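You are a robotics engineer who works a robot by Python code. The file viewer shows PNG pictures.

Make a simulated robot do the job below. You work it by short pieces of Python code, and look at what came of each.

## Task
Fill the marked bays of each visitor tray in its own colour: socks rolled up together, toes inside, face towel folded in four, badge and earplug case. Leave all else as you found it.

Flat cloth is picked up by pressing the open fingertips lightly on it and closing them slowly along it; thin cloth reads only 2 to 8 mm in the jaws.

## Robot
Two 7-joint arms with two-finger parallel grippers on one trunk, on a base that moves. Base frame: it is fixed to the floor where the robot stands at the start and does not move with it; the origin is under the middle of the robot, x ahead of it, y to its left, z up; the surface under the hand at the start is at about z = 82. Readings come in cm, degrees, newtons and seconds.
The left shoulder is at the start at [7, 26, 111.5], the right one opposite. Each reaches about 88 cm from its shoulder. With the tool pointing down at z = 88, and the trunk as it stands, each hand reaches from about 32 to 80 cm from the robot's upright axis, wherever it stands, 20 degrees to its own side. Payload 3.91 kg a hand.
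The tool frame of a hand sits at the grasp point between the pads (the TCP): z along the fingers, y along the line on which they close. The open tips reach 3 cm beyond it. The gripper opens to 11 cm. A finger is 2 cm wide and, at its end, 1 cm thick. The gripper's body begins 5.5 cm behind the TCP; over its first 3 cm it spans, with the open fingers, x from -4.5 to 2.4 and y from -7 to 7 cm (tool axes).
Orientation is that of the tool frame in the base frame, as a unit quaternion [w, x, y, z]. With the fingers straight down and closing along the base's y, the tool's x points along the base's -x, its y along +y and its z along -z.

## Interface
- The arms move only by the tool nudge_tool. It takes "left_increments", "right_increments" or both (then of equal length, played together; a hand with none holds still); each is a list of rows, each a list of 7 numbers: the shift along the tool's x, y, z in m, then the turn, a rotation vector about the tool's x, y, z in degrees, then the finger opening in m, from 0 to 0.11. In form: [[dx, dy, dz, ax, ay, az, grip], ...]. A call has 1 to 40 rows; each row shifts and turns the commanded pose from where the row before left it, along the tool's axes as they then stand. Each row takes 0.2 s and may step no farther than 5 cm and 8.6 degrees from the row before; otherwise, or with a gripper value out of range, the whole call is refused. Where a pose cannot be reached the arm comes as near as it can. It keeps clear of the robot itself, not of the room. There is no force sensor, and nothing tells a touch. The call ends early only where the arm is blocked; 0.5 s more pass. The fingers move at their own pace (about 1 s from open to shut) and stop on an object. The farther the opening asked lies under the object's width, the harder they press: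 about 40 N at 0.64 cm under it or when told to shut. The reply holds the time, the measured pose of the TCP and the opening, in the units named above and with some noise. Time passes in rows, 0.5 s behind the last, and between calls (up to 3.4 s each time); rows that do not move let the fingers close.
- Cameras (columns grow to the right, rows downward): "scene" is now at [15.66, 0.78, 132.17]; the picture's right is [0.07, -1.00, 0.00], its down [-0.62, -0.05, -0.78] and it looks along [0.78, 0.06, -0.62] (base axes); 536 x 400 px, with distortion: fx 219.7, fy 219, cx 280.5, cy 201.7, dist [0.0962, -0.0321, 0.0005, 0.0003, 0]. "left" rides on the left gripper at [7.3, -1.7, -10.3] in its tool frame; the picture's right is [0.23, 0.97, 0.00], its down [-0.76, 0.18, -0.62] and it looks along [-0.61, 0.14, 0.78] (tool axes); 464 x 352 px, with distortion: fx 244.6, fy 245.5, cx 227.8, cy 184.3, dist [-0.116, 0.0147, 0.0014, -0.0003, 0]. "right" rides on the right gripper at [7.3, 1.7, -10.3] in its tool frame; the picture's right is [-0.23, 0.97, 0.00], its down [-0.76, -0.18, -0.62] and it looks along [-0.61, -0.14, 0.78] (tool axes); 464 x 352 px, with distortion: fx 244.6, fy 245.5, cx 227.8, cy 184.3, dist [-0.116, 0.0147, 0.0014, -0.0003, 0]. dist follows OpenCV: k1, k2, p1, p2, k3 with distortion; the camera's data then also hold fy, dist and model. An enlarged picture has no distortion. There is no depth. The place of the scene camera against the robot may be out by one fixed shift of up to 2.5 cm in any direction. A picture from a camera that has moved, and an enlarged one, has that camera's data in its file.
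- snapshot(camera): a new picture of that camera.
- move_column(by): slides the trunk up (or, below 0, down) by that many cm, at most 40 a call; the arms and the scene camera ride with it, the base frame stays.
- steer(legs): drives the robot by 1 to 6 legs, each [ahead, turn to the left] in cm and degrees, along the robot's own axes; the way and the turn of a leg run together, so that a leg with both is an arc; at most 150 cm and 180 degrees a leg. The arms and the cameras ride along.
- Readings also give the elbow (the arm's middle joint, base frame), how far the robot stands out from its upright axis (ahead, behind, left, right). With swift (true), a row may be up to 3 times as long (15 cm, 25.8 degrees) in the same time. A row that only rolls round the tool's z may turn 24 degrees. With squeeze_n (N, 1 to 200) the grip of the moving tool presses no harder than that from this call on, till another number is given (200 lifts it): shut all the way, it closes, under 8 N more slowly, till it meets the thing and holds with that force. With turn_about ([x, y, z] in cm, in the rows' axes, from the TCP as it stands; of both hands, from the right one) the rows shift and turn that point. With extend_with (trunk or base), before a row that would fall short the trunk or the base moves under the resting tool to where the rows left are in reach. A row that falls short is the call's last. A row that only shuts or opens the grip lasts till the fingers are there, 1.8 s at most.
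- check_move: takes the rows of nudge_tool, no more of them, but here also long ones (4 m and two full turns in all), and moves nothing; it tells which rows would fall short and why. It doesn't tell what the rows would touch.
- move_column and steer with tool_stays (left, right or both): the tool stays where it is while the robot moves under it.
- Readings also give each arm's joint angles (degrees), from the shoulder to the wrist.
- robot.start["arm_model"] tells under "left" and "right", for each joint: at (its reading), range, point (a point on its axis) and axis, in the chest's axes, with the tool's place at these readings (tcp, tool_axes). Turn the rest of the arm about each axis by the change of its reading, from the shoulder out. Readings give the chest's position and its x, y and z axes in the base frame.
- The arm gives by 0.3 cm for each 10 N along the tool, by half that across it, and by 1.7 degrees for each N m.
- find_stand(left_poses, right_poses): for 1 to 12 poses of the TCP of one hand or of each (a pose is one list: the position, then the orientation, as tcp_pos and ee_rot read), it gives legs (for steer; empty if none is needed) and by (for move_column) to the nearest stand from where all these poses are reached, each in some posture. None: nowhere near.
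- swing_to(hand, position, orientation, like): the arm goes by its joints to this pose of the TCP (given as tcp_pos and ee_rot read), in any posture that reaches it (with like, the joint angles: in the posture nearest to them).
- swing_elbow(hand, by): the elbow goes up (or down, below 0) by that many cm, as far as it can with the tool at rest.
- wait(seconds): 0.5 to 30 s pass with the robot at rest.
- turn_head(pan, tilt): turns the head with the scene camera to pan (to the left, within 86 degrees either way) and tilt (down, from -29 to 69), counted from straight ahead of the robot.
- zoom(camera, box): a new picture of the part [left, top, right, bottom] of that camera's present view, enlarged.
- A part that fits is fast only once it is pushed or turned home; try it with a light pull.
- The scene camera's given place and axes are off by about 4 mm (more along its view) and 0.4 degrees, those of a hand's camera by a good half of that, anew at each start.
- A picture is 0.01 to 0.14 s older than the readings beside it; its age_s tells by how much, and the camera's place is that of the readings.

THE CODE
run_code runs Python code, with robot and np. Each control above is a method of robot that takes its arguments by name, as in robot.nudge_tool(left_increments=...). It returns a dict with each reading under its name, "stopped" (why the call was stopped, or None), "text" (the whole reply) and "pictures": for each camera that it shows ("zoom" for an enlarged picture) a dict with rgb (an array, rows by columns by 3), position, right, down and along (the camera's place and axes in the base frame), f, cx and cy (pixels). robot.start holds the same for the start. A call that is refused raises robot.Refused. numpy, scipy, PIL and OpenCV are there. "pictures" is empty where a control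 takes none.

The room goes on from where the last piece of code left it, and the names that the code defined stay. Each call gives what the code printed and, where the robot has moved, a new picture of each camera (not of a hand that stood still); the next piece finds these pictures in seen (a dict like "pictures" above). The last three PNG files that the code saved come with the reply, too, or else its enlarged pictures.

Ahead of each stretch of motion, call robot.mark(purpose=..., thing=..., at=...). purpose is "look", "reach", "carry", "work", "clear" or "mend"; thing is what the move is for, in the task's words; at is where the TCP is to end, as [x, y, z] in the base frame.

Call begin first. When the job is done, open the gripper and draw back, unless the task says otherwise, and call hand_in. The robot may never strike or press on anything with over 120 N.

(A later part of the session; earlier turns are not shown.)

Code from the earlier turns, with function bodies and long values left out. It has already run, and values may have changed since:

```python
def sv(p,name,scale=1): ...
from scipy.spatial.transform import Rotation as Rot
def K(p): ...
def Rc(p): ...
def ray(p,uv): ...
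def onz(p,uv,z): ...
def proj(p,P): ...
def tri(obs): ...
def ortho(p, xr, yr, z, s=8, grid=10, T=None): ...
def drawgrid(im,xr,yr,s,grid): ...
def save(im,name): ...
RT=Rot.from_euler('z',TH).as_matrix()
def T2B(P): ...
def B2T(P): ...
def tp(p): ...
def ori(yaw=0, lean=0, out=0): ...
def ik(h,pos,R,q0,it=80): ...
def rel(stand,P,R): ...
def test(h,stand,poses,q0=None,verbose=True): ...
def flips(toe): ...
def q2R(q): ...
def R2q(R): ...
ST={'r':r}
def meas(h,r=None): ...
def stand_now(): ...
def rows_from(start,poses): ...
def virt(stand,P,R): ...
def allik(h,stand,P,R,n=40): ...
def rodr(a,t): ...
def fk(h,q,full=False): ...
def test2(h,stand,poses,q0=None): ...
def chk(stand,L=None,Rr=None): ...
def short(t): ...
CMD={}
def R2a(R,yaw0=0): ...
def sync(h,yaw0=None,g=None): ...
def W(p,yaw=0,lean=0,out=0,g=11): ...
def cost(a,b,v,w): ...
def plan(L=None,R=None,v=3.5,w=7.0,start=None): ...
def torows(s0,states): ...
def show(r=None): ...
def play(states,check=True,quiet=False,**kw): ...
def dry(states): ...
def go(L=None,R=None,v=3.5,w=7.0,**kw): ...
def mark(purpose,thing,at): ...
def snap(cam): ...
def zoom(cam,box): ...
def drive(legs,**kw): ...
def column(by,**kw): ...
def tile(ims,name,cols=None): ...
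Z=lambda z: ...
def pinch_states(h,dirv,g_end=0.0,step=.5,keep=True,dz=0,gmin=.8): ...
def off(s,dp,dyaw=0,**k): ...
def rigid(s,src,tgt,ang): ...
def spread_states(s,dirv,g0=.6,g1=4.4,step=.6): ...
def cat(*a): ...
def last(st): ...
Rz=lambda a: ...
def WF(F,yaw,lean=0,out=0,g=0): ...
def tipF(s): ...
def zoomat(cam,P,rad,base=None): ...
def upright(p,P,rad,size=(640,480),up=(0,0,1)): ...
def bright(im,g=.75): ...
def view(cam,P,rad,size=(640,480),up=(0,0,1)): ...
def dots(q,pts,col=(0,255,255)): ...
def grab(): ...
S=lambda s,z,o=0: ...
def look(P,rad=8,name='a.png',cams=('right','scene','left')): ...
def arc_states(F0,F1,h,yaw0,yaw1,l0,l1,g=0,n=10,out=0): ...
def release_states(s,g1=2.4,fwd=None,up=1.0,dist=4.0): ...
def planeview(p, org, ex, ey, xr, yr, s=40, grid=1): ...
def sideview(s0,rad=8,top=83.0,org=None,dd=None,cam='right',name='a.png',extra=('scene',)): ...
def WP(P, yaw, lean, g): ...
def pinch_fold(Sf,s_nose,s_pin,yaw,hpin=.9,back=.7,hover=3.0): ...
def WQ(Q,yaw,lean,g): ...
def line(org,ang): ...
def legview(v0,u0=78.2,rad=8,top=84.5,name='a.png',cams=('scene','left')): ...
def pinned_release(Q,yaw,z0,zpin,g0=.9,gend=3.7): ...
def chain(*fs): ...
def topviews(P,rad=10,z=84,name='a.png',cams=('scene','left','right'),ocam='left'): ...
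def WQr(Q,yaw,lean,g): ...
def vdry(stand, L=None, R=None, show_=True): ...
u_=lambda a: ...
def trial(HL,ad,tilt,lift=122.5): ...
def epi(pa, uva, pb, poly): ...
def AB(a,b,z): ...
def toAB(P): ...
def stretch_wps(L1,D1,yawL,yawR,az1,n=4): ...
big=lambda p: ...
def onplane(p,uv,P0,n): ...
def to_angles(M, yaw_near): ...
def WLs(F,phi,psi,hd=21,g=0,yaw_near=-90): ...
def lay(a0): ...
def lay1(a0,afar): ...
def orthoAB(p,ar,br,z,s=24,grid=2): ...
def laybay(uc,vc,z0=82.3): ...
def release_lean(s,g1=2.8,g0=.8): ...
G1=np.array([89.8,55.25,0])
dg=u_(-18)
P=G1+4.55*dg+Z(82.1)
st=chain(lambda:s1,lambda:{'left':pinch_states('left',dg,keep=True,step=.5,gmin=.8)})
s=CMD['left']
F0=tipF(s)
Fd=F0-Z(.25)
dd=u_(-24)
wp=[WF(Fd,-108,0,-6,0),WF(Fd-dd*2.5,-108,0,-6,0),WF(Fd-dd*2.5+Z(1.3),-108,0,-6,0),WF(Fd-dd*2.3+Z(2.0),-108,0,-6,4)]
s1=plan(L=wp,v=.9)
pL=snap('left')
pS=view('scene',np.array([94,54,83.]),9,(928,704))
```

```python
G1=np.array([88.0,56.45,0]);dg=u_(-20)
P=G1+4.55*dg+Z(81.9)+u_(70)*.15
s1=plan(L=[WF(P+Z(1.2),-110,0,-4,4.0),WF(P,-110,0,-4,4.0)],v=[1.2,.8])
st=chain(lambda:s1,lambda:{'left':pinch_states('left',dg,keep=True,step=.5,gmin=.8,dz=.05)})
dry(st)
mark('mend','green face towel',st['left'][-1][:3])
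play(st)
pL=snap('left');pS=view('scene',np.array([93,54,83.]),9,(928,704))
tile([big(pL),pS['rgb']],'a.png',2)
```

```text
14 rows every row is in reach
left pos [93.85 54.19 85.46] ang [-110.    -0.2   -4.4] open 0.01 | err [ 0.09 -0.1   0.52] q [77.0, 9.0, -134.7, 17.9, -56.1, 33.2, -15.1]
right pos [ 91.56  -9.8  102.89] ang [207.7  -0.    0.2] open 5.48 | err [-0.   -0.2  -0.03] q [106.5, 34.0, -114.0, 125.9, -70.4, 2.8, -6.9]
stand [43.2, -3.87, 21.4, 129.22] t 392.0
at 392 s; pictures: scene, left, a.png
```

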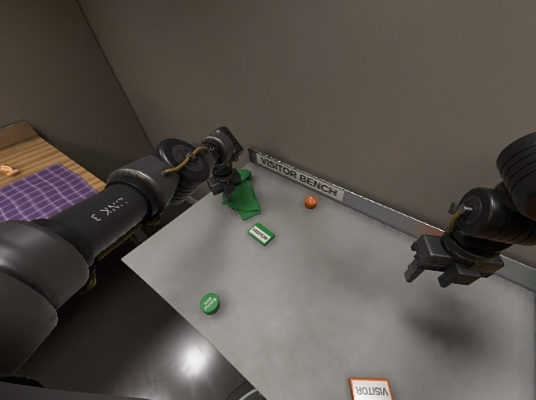

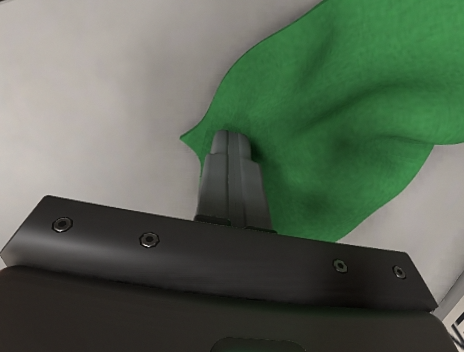

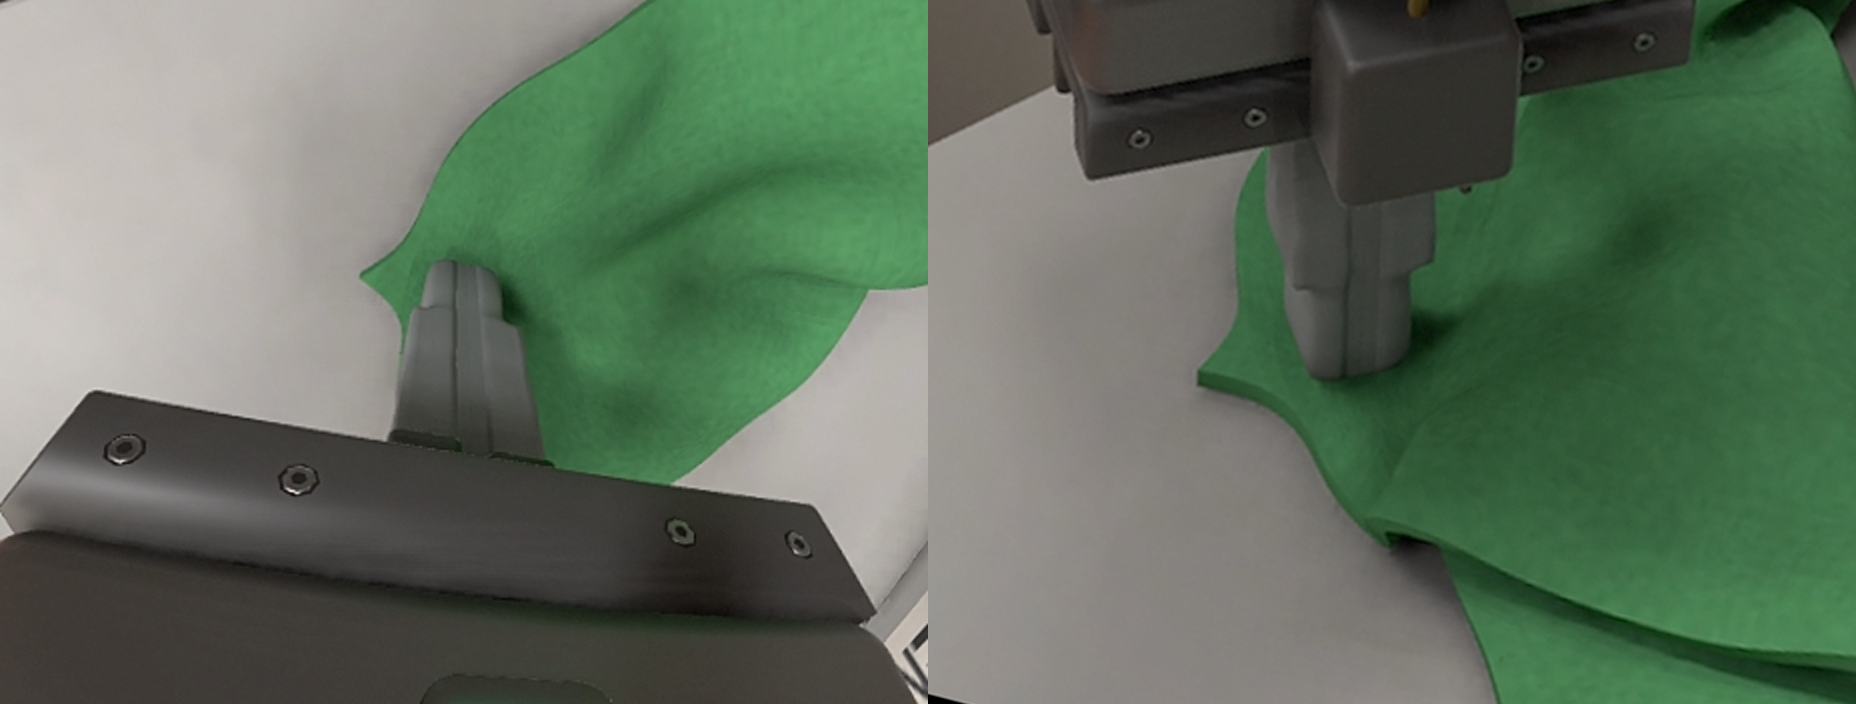

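```python
def WO(Qo,yaw,lean,out,g,side=-1):
    # pose with the outer tip edge of the finger on the given side of y at Qo
    M=ori(yaw,lean,out);return WF(np.array(Qo,float)-side*(g/2+1.0)*M[:,1],yaw,lean,out,g)
s=CMD['left'];Qo=tipF(s)-ori(*s[3:6])[:,1]*1.0;Qo[2]=82.15
print(Qo)
seq=[WO(Qo+Z(z),-110,l,-3,g) for l,g,z in ((4,0,-.1),(11,0,-.05),(18,.4,-.05),(23,1.3,-.05),(26,2.4,-.05),(27,3.5,-.05),(27,4.5,-.05),(27,5.0,-.05))]
st={'left':np.array(seq)};dry(st)
mark('mend','green face towel',seq[-1][:3])
play(st)
pL=snap('left');pS=view('scene',np.array([96,54,83.]),10,(928,704))
tile([big(pL),pS['rgb']],'a.png',2)
```

```text
[92.89072002 54.82955015 82.15      ]
8 rows every row is in reach
left pos [94.72 54.05 86.7 ] ang [-110.2   26.9   -2.9] open 4.97 | err [ 0.23 -0.03  0.34] q [72.3, 37.1, -95.5, 56.4, -42.7, 4.3, -20.9]
right pos [ 91.63  -9.73 102.86] ang [207.7  -0.    0.2] open 5.48 | err [ 0.07 -0.14 -0.06] q [106.5, 34.0, -114.0, 125.9, -70.4, 2.8, -6.9]
stand [43.17, -3.78, 21.4, 129.14] t 394.0
at 394 s; pictures: scene, left, a.png
```

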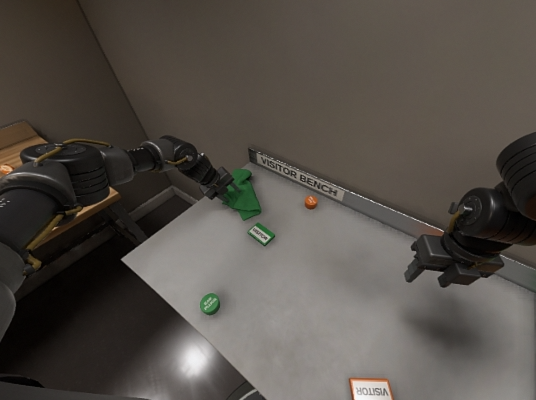

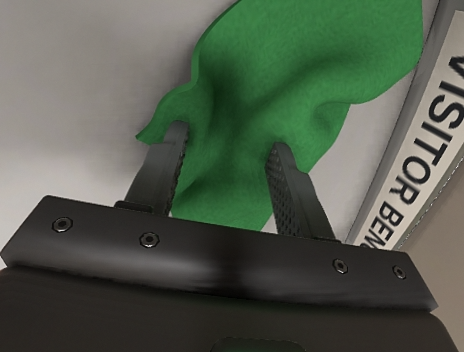

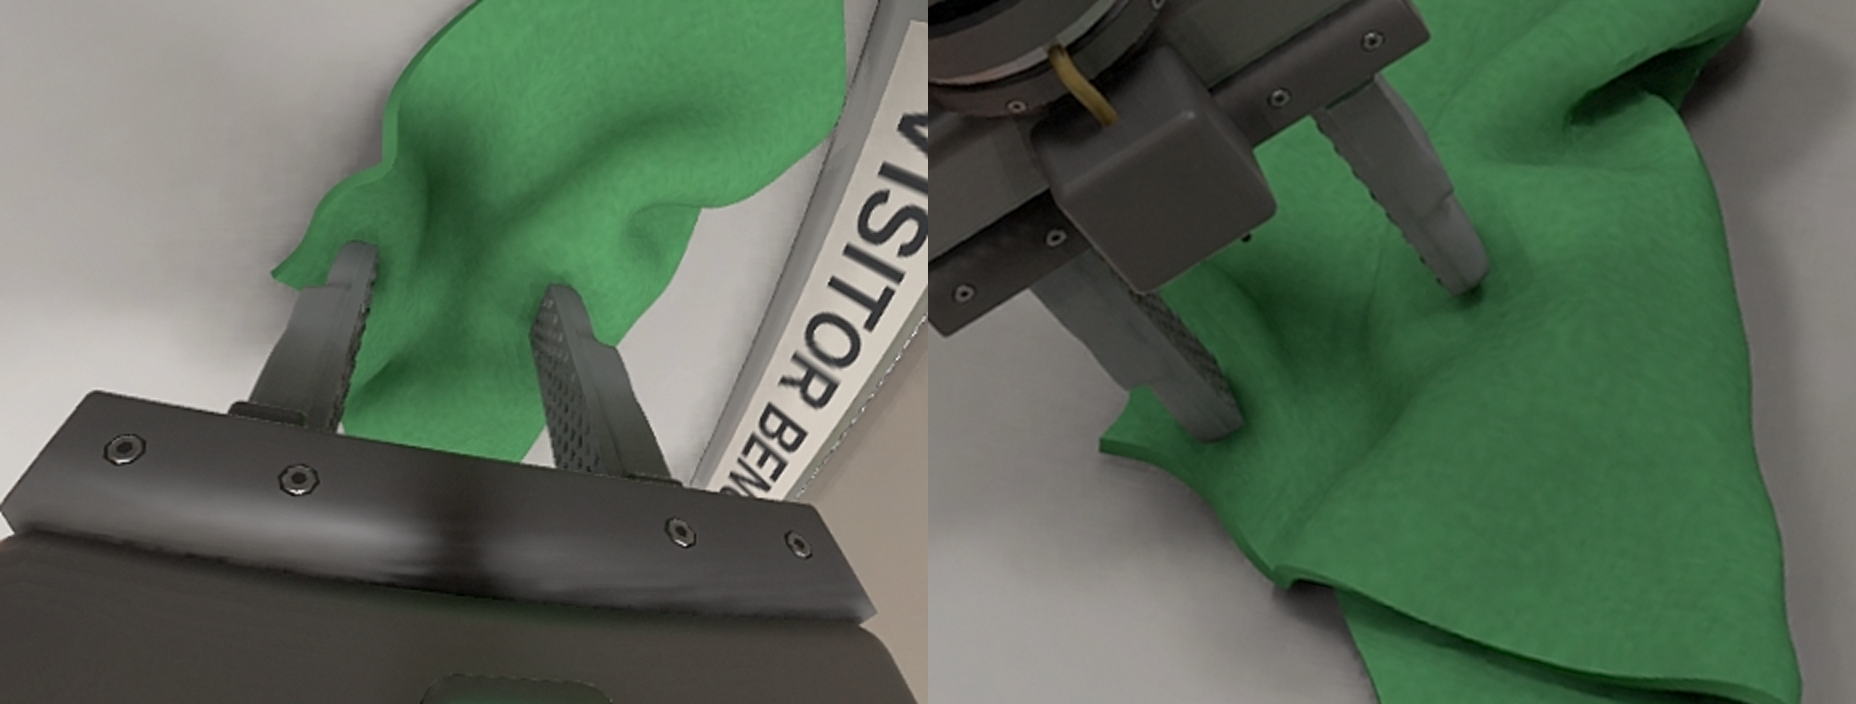

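```python
def sd(P): 
    d=np.array(P)-Qo;return np.round([d@dg,d@u_(70),P[2]],2)
for uv in [(435,150),(460,200),(470,245),(440,310),(385,375),(272,273),(425,230),(385,165),(340,185)]:
    print('L',uv,sd(onz(pL,(uv[0]/2,uv[1]/2),82.5)))
for uv in [(1330,330),(1385,420),(1290,560),(1102,437),(1270,370),(1230,430)]:
    print('S',uv,sd(onz(pS,(uv[0]-928,uv[1]),82.5)))
z1=view('left',Qo+dg*3+Z(1),5,(900,700));z2=view('scene',Qo+dg*3+Z(1),6,(900,700))
def enh(im):
    g=im[...,1].astype(float);lo,hi=np.percentile(g,[3,97]);return np.clip((im.astype(float)-lo*.8)/(hi-lo*.8)*235,0,255).astype(np.uint8)
tile([enh(z1['rgb']),enh(z2['rgb'])],'a.png',2)
```

```text
L (435, 150) [ 2.36  3.68 82.5 ]
L (460, 200) [ 3.56  2.29 82.5 ]
L (470, 245) [ 4.34  0.79 82.5 ]
L (440, 310) [ 3.79 -1.69 82.5 ]
L (385, 375) [ 2.11 -4.35 82.5 ]
L (272, 273) [-1.98 -0.11 82.5 ]
L (425, 230) [ 2.57  1.27 82.5 ]
L (385, 165) [ 0.94  3.13 82.5 ]
L (340, 185) [-0.26  2.49 82.5 ]
S (1330, 330) [ 2.3   1.82 82.5 ]
S (1385, 420) [ 2.57 -1.14 82.5 ]
S (1290, 560) [-0.57 -4.32 82.5 ]
S (1102, 437) [-3.3  0.3 82.5]
S (1270, 370) [ 0.69  1.07 82.5 ]
S (1230, 430) [-0.66 -0.37 82.5 ]
at 394 s; pictures: a.png
```

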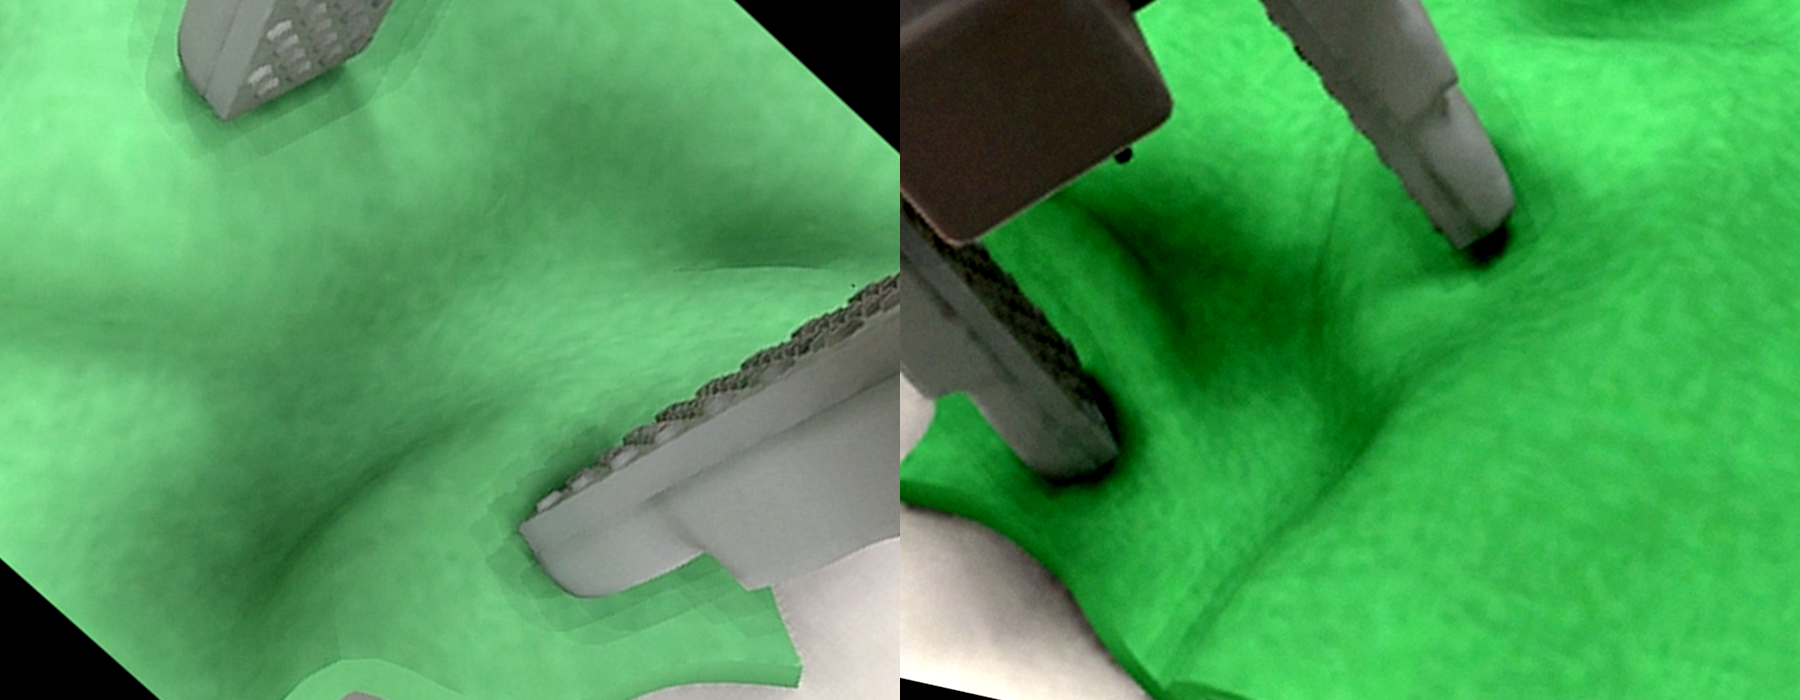

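```python
seq=[WO(Qo+Z(z),-110,l,-3,g) for l,g,z in ((26,4.2,-.05),(22,3.4,-.05),(16,3.0,-.05),(9,3.0,-.08),(3,3.0,-.1),(0,3.0,-.12))]
s1={'left':np.array(seq)}
st=chain(lambda:s1,lambda:{'left':pinch_states('left',dg,keep=False,step=.38,gmin=.8,dz=.05)})
dry(st)
mark('mend','green face towel',st['left'][-1][:3])
play(st)
pL=snap('left');pS=view('scene',np.array([95,54,83.]),9,(928,704))
tile([big(pL),pS['rgb']],'a.png',2)
```

```text
14 rows every row is in reach
left pos [95.25 53.68 85.37] ang [-110.3    0.1   -2.9] open 0.0 | err [ 0.07 -0.15  0.29] q [61.1, 12.8, -9.4, 18.0, -43.8, -71.9, -95.3]
right pos [ 91.59  -9.78 102.88] ang [207.7  -0.    0.2] open 5.48 | err [ 0.02 -0.19 -0.04] q [106.4, 34.0, -114.0, 125.9, -70.4, 2.7, -6.9]
stand [43.2, -3.92, 21.4, 129.17] t 400.8
at 401 s; pictures: scene, left, a.png
```

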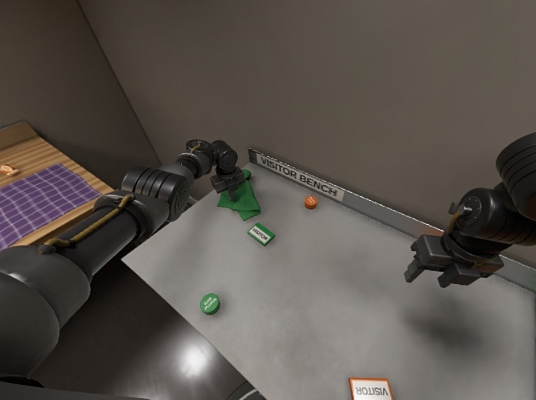

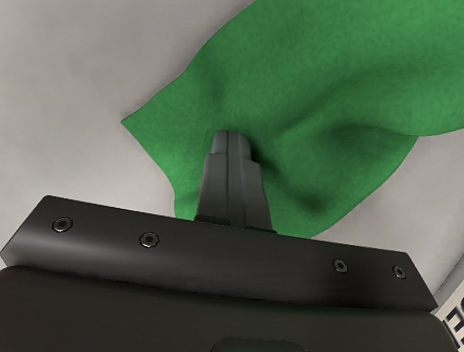

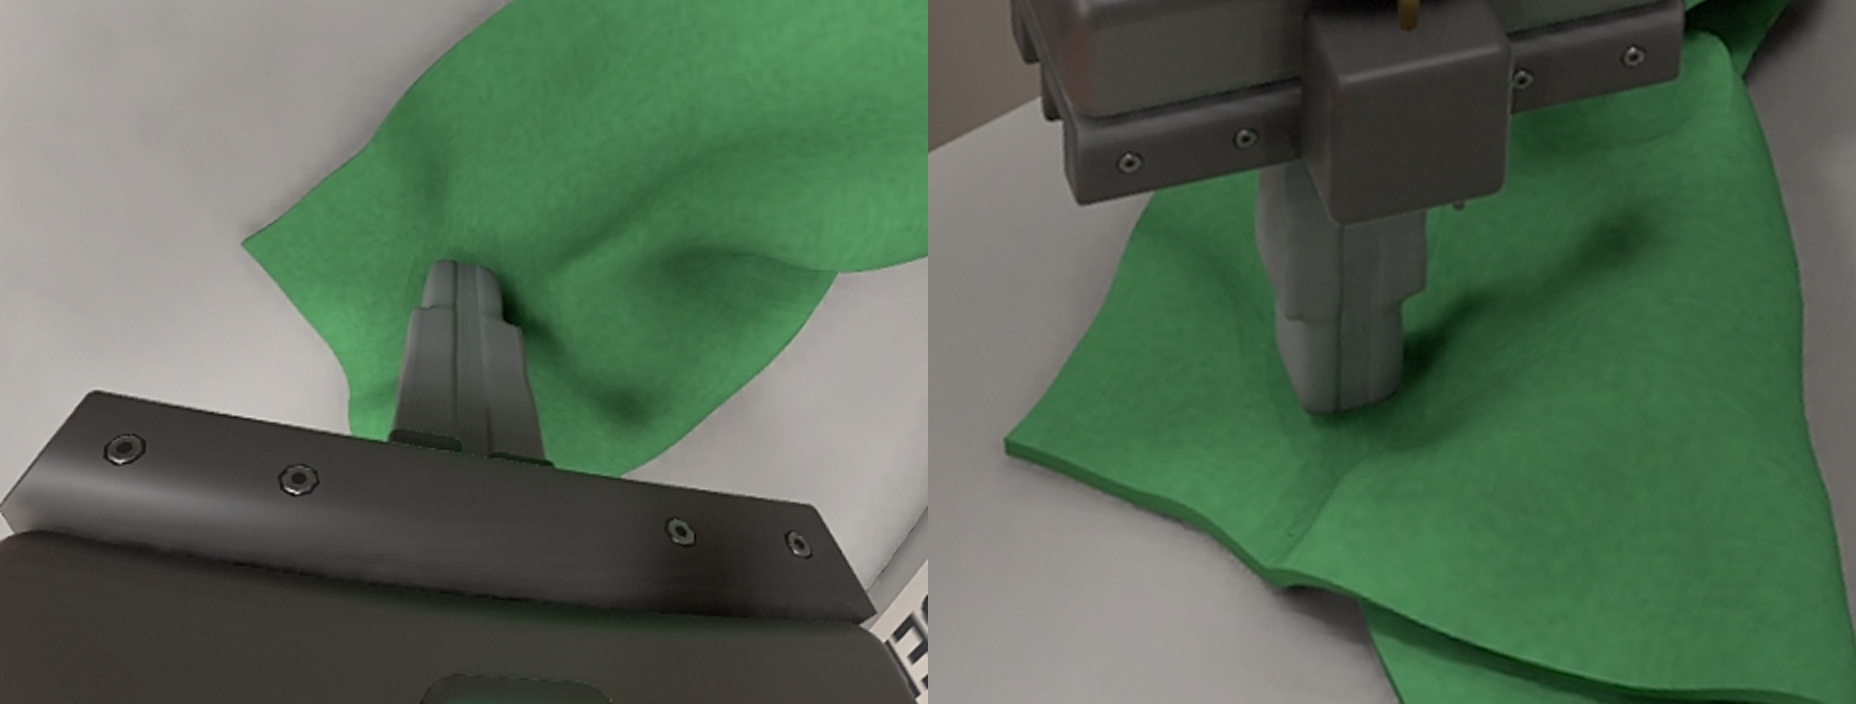

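```python
r=ST['r'];print(r['text'][:2500])
print(robot.start['arm_model']['left'])
print([k for k in r.keys()])
```

```text
clock: 400.8
left_tcp_pos: [109.12, 6.87, 85.37]
left_ee_rot: [-0.009, 0.927, 0.374, 0.024]
left_opening: 0.0
left_joint angles: [61.1, 12.8, -9.4, 18.0, -43.8, -71.9, -95.3]
left_elbow: [80.6, 8.15, 113.88]
right_tcp_pos: [78.2, -48.67, 102.88]
right_ee_rot: [0.0, 1.0, 0.017, -0.002]
right_opening: 5.48
right_joint angles: [106.4, 34.0, -114.0, 125.9, -70.4, 2.7, -6.9]
right_elbow: [72.7, -69.99, 137.13]
left joints allow a turn about the tool's z of: [80.0, -350.0]
trunk travel left (down, up): [-80.2, 13.8]
robot x, y, heading: [37.49, -22.08, -4.4]
stands out: [74.9, 28.4, 44.2, 52.4]
chest position: [37.19, -22.33, 129.17]
chest axes: [[0.9969, -0.0788, 0.0005], [0.0788, 0.9969, 0.0004], [-0.0005, -0.0003, 1.0]]
head pan, tilt: [13.9, 47.9]
{'at': [129.84, 24.95, -121.25, 82.4, -83.65, 36.73, 139.5], 'range': [[-66.0, 170.0], [-23.0, 147.0], [-147.0, 147.0], [2.0, 144.0], [-84.0, 84.0], [-115.0, 115.0], [-172.0, 172.0]], 'point': [[6.98, 18.78, 0.01], [6.98, 26.01, 0.01], [14.88, 30.8, 6.6], [35.21, 39.57, 21.47], [53.25, 24.65, 21.26], [56.77, 27.66, 15.05], [56.77, 27.66, 9.55]], 'axis': [[0.0, -1.0, 0.0], [-0.6407, 0.0, 0.7678], [-0.6961, -0.4218, -0.5809], [0.3798, 0.4704, -0.7966], [-0.6095, -0.5206, -0.598], [-0.6497, 0.7602, 0.0003], [0.0003, -0.0002, 1.0]], 'slides': [False, False, False, False, False, False, False], 'tcp': [56.77, 27.67, -3.95], 'tool_axes': [[-1.0, -0.0002, 0.0003], [-0.0002, 1.0, 0.0002], [-0.0003, 0.0002, -1.0]]}
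['stopped', 'text', 'clock', 'left_tcp_pos', 'left_ee_rot', 'left_opening', 'left_joint angles', 'left_elbow', 'right_tcp_pos', 'right_ee_rot', 'right_opening', 'right_joint angles', 'right_elbow', "left joints allow a turn about the tool's z of", 'trunk travel left (down, up)', 'robot x, y, heading', 'stands out', 'chest position', 'chest axes', 'head pan, tilt', 'pictures']
at 401 s; pictures: none, as the robot has not moved
```

```python
def fk(h,q):
    m=robot.start['arm_model'][h];pts=np.array(m['point'],float);ax=np.array(m['axis'],float)
    tcp=np.array(m['tcp'],float);T=np.array(m['tool_axes'],float)
    P=np.vstack([pts,tcp]);Ax=np.vstack([ax,T])
    for i in range(7):
        Rm=Rot.from_rotvec(Ax[i]/np.linalg.norm(Ax[i])*np.radians(q[i]-m['at'][i])).as_matrix()
        P[i+1:]=(P[i+1:]-P[i])@Rm.T+P[i];Ax[i+1:]=Ax[i+1:]@Rm.T
    return P,Ax
q=np.array(r['left_joint angles'])
for q4 in (5,18,30,50,70):
    qq=q.copy();qq[3]=q4;P,Ax=fk('left',qq);S,E,Wr=P[1],P[3],P[4]
    d=(Wr-S)/np.linalg.norm(Wr-S);e=(E-S)-((E-S)@d)*d
    print(q4,'len',round(np.linalg.norm(Wr-S),2),'dir',np.round(d,2),'elbow off',np.round(e,1))
print(np.round(fk('left',q)[0],1))
for qq in ([77.0, 9.0, -134.7, 17.9, -56.1, 33.2, -15.1],[105.0, 32.5, -117.2, 113.3, -67.6, 3.8, 44.1]):
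    P,Ax=fk('left',qq);S,E,Wr=P[1],P[3],P[4];d=(Wr-S)/np.linalg.norm(Wr-S);print(np.round(d,2),np.round((E-S)-((E-S)@d)*d,1),np.linalg.norm(Wr-S))
```

```text
5 len 61.26 dir [ 0.87  0.22 -0.44] elbow off [ 0.9 -0.3  1.6]
18 len 61.3 dir [ 0.91  0.2  -0.37] elbow off [-0.6  0.3 -1.3]
30 len 60.69 dir [ 0.94  0.19 -0.29] elbow off [-1.5  0.9 -4.1]
50 len 58.27 dir [ 0.97  0.16 -0.17] elbow off [-1.9  2.1 -8.9]
70 len 54.21 dir [ 0.99  0.13 -0.05] elbow off [ -1.1   3.3 -13.4]
[[  7.   18.8   0. ]
 [  7.   26.    0. ]
 [ 16.7  28.5  -5.3]
 [ 40.9  33.9 -15.2]
 [ 62.7  38.3 -22.5]
 [ 68.7  34.1 -24.8]
 [ 68.9  34.3 -30.3]
 [ 69.3  34.8 -43.8]]
[ 0.95  0.07 -0.3 ] [0.2 1.  1. ] 61.30713021388098
[ 1.   -0.06 -0.03] [ 1.4 19.8  8.3] 40.62083211429167
at 401 s; pictures: none, as the robot has not moved
```

```python
s=CMD['left']
wp=[off(s,Z(1.5)),off(s,Z(5)-dg*2.2,g=4.4)]
st=plan(L=wp,v=2.0);dry(st)
mark('mend','green face towel',wp[-1][:3])
play(st)
r=robot.swing_elbow(hand='left',by=20);ST['r']=r;print(r['text'][:200]);show();print(r['left_elbow'])
```

```text
5 rows every row is in reach
left pos [93.08 54.52 90.38] ang [-110.1   -0.1   -3.2] open 4.4 | err [-0.04 -0.06  0.3 ] q [60.0, 15.5, -1.2, 29.1, -68.5, -82.7, -75.6]
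right pos [ 91.55  -9.73 102.88] ang [207.7  -0.    0.2] open 5.48 | err [-0.01 -0.14 -0.04] q [106.5, 34.0, -114.0, 125.9, -70.4, 2.8, -6.9]
stand [43.27, -3.82, 21.4, 129.07] t 402.3
clock: 403.9
left_tcp_pos: [107.57, 8.53, 90.39]
left_ee_rot: [-0.01, 0.926, 0.376, 0.026]
left_opening: 4.4
left_joint angles: [76.5, 13.3, -52.8, 2.4, -72.5, -35.1, -62.9]
left_elbow: [83.46, 6.61, 
left pos [93.13 54.5  90.39] ang [-110.     0.1   -3.2] open 4.4 | err [ 0.02 -0.08  0.31] q [76.5, 13.3, -52.8, 2.4, -72.5, -35.1, -62.9]
right pos [ 91.57  -9.78 102.85] ang [207.7  -0.    0.2] open 5.48 | err [ 0.01 -0.18 -0.07] q [106.5, 34.0, -114.0, 125.9, -70.5, 2.8, -6.9]
stand [43.37, -3.92, 21.4, 129.13] t 403.9
[83.46, 6.61, 122.36]
at 404 s; pictures: scene, left
```

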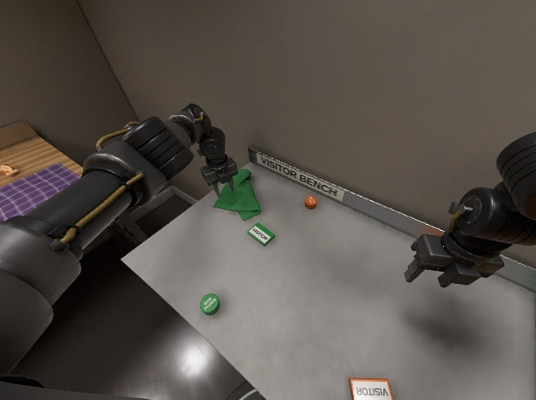

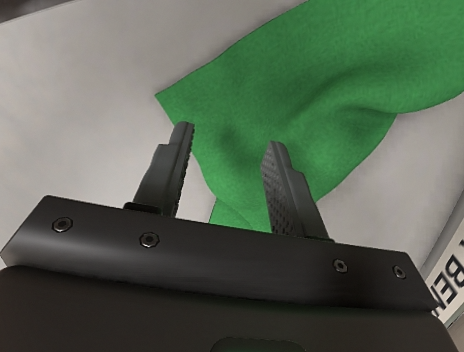

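```python
def chest2T(P):
    r=ST['r'];C=np.array(r['chest position']);Ax=np.array(r['chest axes'])
    return np.array([B2T(C+p@Ax) for p in np.atleast_2d(P)])
q0=np.array(ST['r']['left_joint angles']);q1=np.array([91.3,18.7,-128.8,44.6,-61.5,21.2,-2.0])
for t in np.linspace(0,1,7):
    P,Ax=fk('left',q0+(q1-q0)*t);Q=chest2T(P);print(round(t,2),np.round(Q[-1],1),np.round(Q[3],1),np.round(Ax[-1],2))
```

```text
0.0 [93.3 54.4 90.4] [ 72.4  42.1 122.2] [ 0.04  0.04 -1.  ]
0.17 [96.9 56.1 93.6] [ 72.5  42.4 123.3] [ 0.17  0.08 -0.98]
0.33 [99.5 56.4 95.9] [ 72.4  42.7 124.2] [ 0.26  0.09 -0.96]
0.5 [100.7  55.7  97.1] [ 72.2  43.2 125.2] [ 0.3   0.08 -0.95]
0.67 [100.3  54.8  96.9] [ 71.9  43.8 126.1] [ 0.27  0.07 -0.96]
0.83 [98.  54.2 95.6] [ 71.5  44.5 127. ] [ 0.19  0.07 -0.98]
1.0 [93.8 54.4 93.9] [ 71.   45.3 128. ] [ 0.06  0.09 -0.99]
at 404 s; pictures: none, as the robot has not moved
```

```python
tgt=W((92.6,54.9,93.2),-108,0,-4,4.4)
Mb=RT@ori(*tgt[3:6]);qx=Rot.from_matrix(Mb).as_quat();quat=[float(qx[3]),*map(float,qx[:3])]
print(np.round(quat,3),ST['r']['left_ee_rot'])
mark('mend','green face towel',tgt[:3])
r=robot.swing_to(hand='left',position=[float(x) for x in T2B(tgt[:3])],orientation=quat,like=[float(x) for x in q1]);ST['r']=r
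CMD['left']=tgt.copy();show()
if r['left_joint angles'][2]<-100:
    drive([[0,-13]],tool_stays='left');print(CMD)
pL=snap('left');pS=view('scene',np.array([95,54,83.]),11,(928,704))
tile([big(pL),pS['rgb'],bright(ortho(pL,(86,102),(46,62),82.5,s=40,grid=1))],'a.png',2)
```

```text
[-0.014  0.919  0.392  0.032] [-0.01, 0.926, 0.376, 0.026]
left pos [92.7  54.96 93.17] ang [-108.2    0.2   -3.9] open 4.4 | err [ 0.1   0.06 -0.03] q [90.8, 20.9, -127.8, 45.9, -60.9, 21.8, -7.8]
right pos [ 91.55  -9.72 102.86] ang [207.7  -0.    0.2] open 5.48 | err [-0.02 -0.13 -0.06] q [106.4, 34.0, -114.0, 125.9, -70.4, 2.7, -6.9]
stand [43.18, -3.76, 21.4, 129.14] t 406.7
left pos [92.97 54.65 93.16] ang [-108.3    0.3   -3.9] open 4.4 | err [0. 0. 0.] q [94.0, 46.7, -123.2, 68.7, -62.1, 9.1, -1.8]
right pos [ 88.9  -20.7  102.74] ang [194.4   0.1   0.2] open 5.48 | err [0. 0. 0.] q [106.0, 34.0, -113.6, 125.7, -70.8, 2.8, -7.1]
stand [43.17, -3.76, 8.1, 129.14] t 409.5
{'left': array([  92.97134493,   54.65177693,   93.16      , -108.2636962 ,    0.27053312,   -3.8695299 ,    4.4       ]), 'right': array([ 88.90144126, -20.70081018, 102.74      , 194.43608872,   0.13673097,   0.2167304 ,   5.5       ])}
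at 410 s; pictures: scene, right, left, a.png
```

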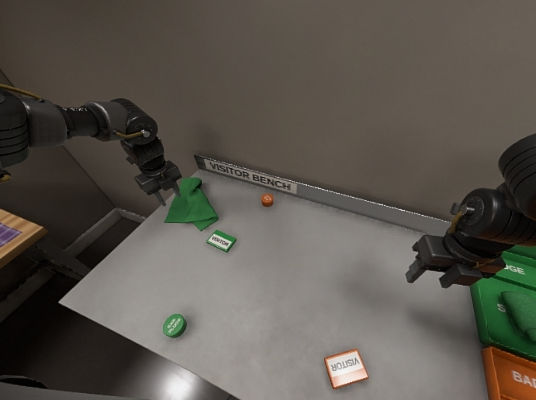

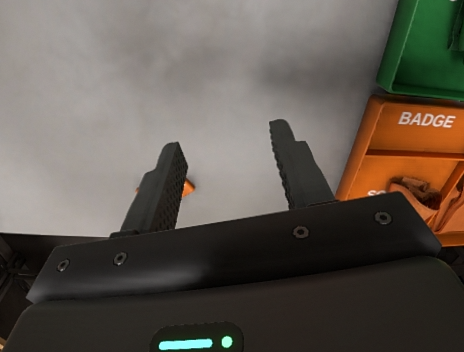

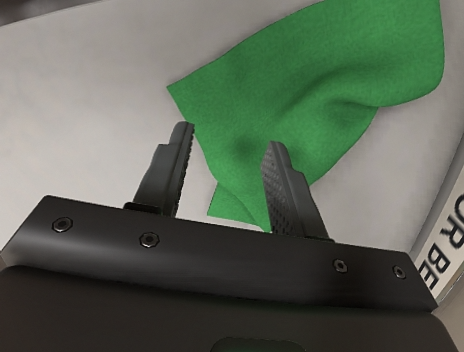

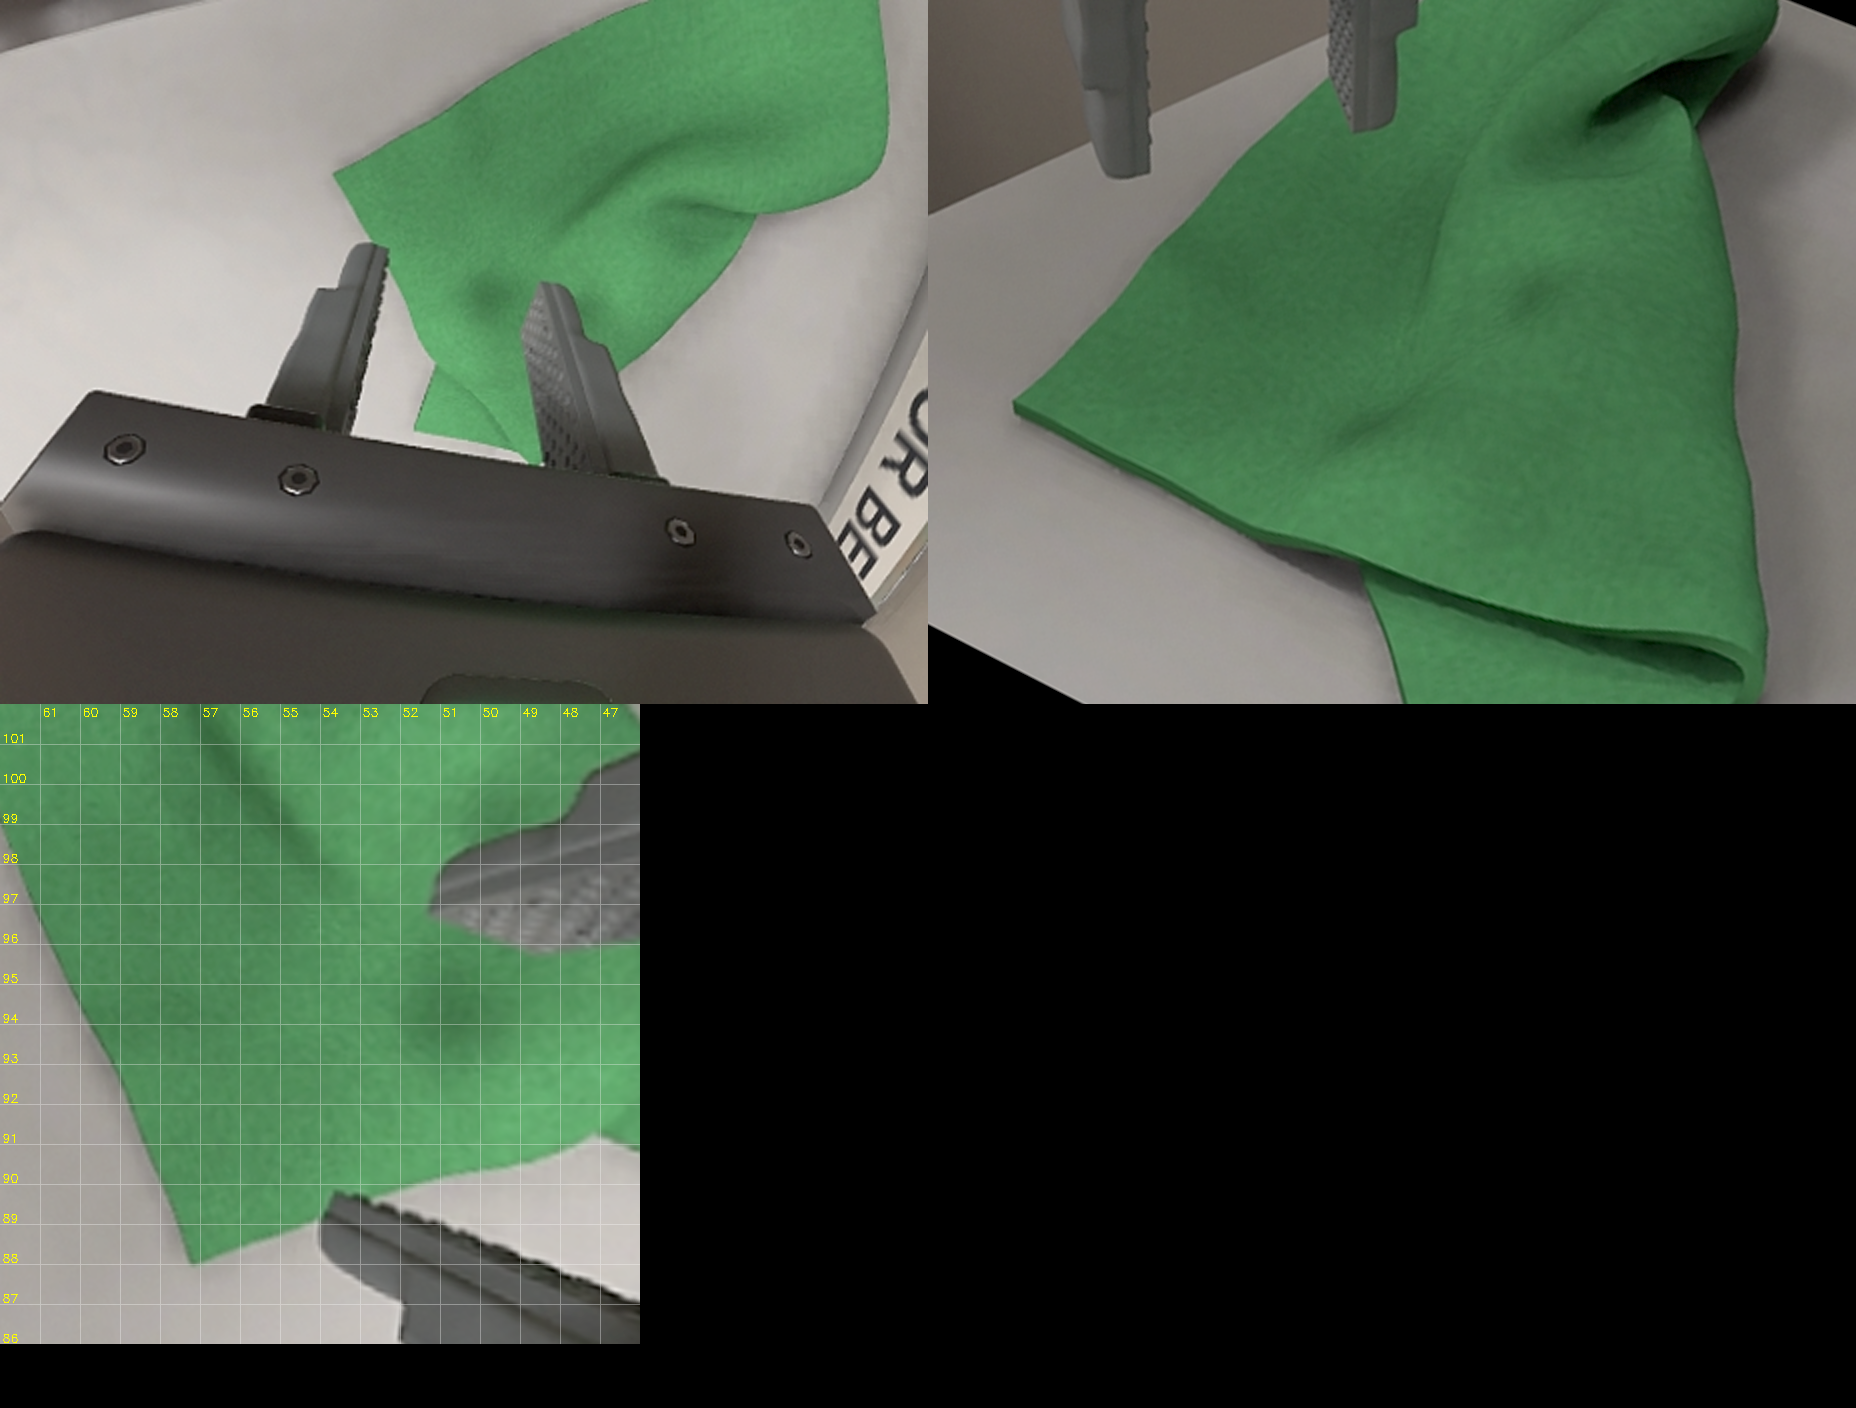

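```python
G1=np.array([88.0,57.2,0]);dg=u_(-24.5)
P=G1+5.1*dg+Z(83.1)
mark('reach','green face towel',P+Z(3))
go(L=[WF(P+Z(2),-114.5,0,0,5.0),WF(P,-114.5,0,0,5.0)],v=[2.5,1.2])
pL=snap('left');sv(pL,'a.png',2)
```

```text
left pos [92.75 55.11 86.08] ang [-114.8   -0.2   -0.4] open 5.01 | err [ 0.11  0.03 -0.02] q [84.5, 42.5, -124.4, 56.8, -54.8, 15.8, -12.1]
right pos [ 88.92 -20.69 102.74] ang [194.4   0.1   0.2] open 5.48 | err [0.02 0.01 0.  ] q [106.1, 34.1, -113.6, 125.7, -70.7, 2.7, -7.1]
stand [43.17, -3.77, 8.1, 129.14] t 411.2
at 411 s; pictures: scene, left, a.png
```

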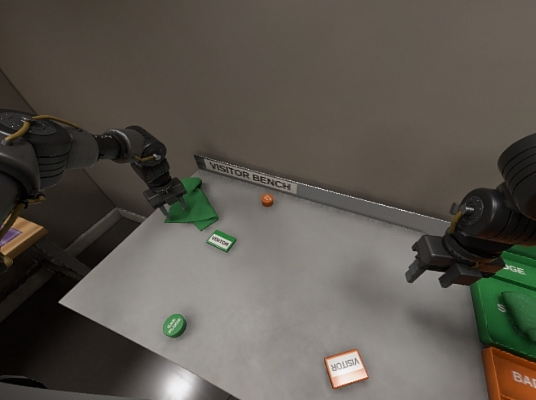

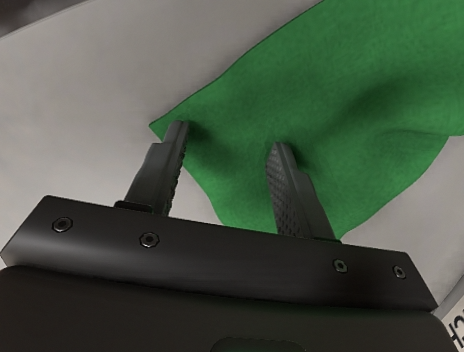

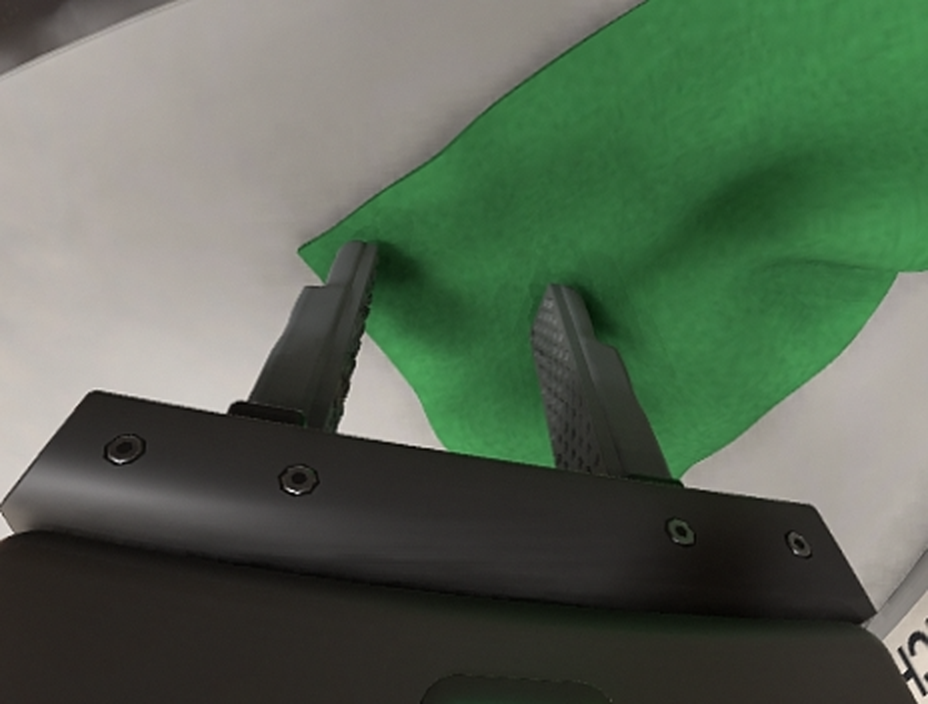

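```python
s=CMD['left'];s1={'left':np.array([off(s,Z(-.55)),off(s,Z(-.9)),off(s,Z(-1.0)),off(s,Z(-1.0))])}
b=s1['left'][-1]
s2={'left':np.array([off(b,dg*(5-g)/2,g=g) for g in (4.5,4.0,3.5,3.0)])}
play(cat(s1,s2))
pL=snap('left');pS=view('scene',np.array([93,55,83.]),8,(928,704))
tile([big(pL),pS['rgb']],'a.png',2)
```

```text
left pos [93.39 54.77 85.27] ang [-114.6   -0.1   -0.3] open 2.94 | err [-0.16  0.1   0.17] q [82.9, 40.3, -124.5, 52.9, -54.3, 17.4, -12.6]
right pos [ 88.87 -20.76 102.74] ang [194.4   0.    0.2] open 5.48 | err [-0.03 -0.06  0.  ] q [106.0, 34.0, -113.6, 125.7, -70.7, 2.7, -7.1]
stand [43.19, -4.03, 8.1, 129.14] t 413.2
at 413 s; pictures: scene, left, a.png
```

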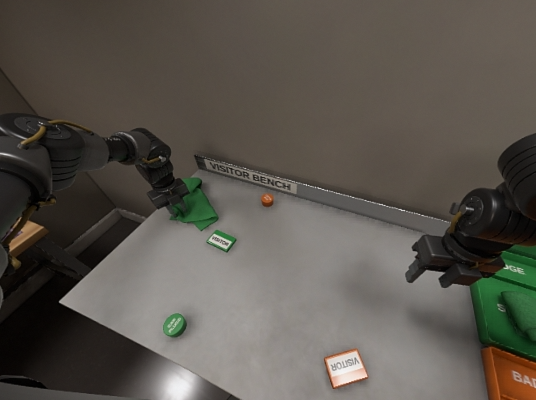

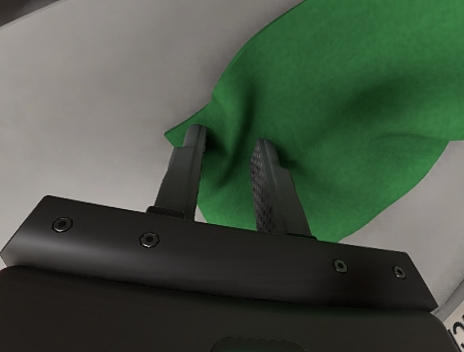

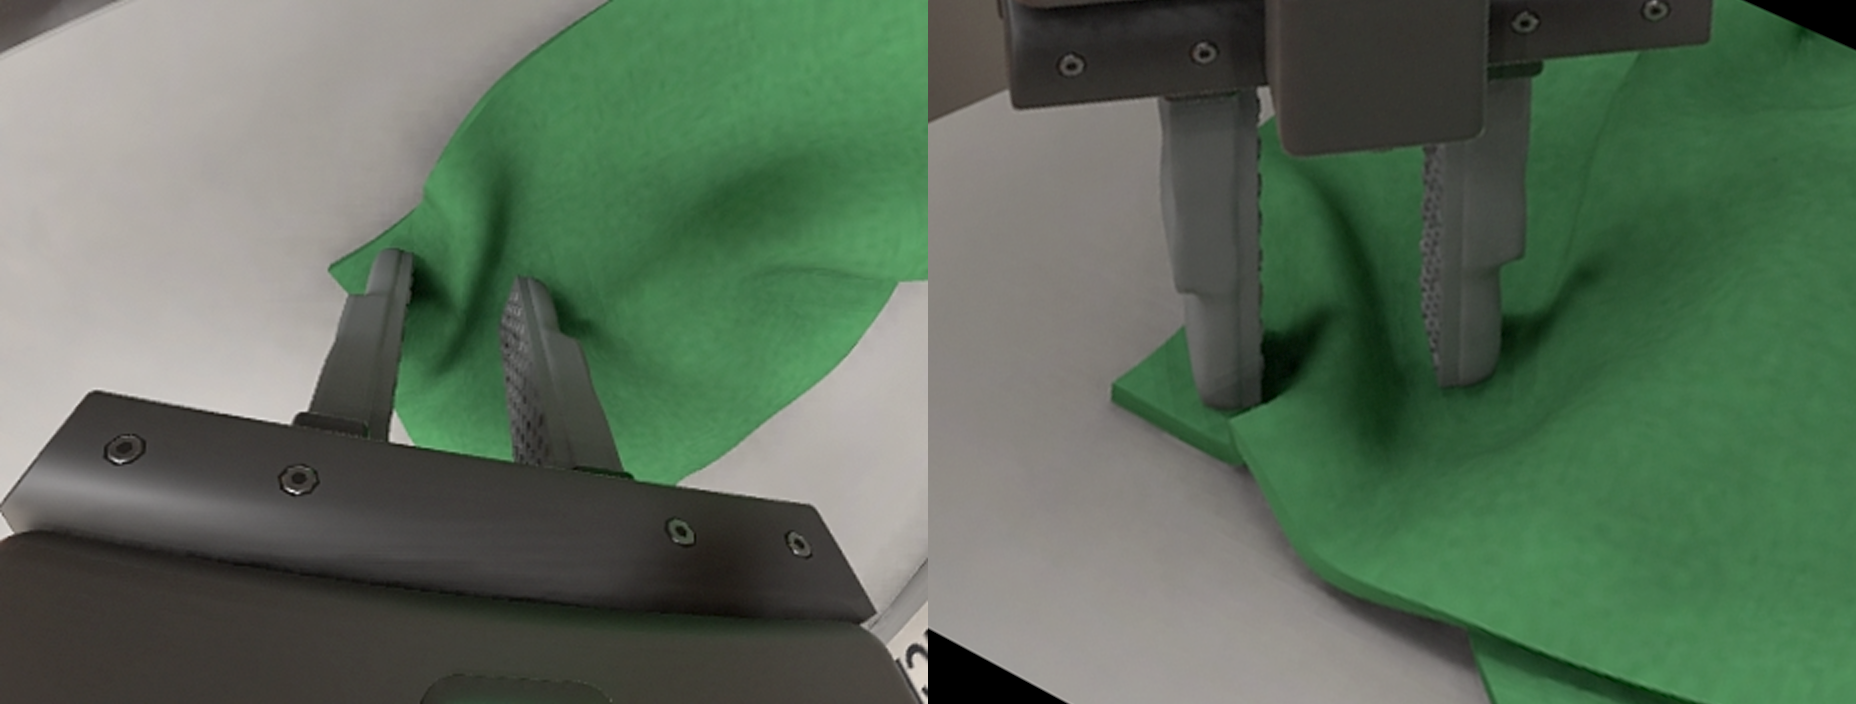

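```python
play({'left':pinch_states('left',dg,keep=True,step=.5,gmin=.8)})
pL=snap('left');pS=view('scene',np.array([94,55,83.]),8,(928,704))
tile([big(pL),pS['rgb']],'a.png',2)
```

```text
left pos [94.39 54.13 85.41] ang [-114.6   -0.4   -0.2] open 0.63 | err [-0.16 -0.09  0.31] q [82.5, 38.1, -124.8, 49.9, -54.8, 18.9, -12.7]
right pos [ 88.88 -20.72 102.76] ang [194.4   0.    0.2] open 5.48 | err [-0.02 -0.02  0.02] q [106.1, 34.1, -113.6, 125.7, -70.8, 2.7, -7.1]
stand [43.16, -4.0, 8.1, 129.14] t 419.8
at 420 s; pictures: scene, left, a.png
```

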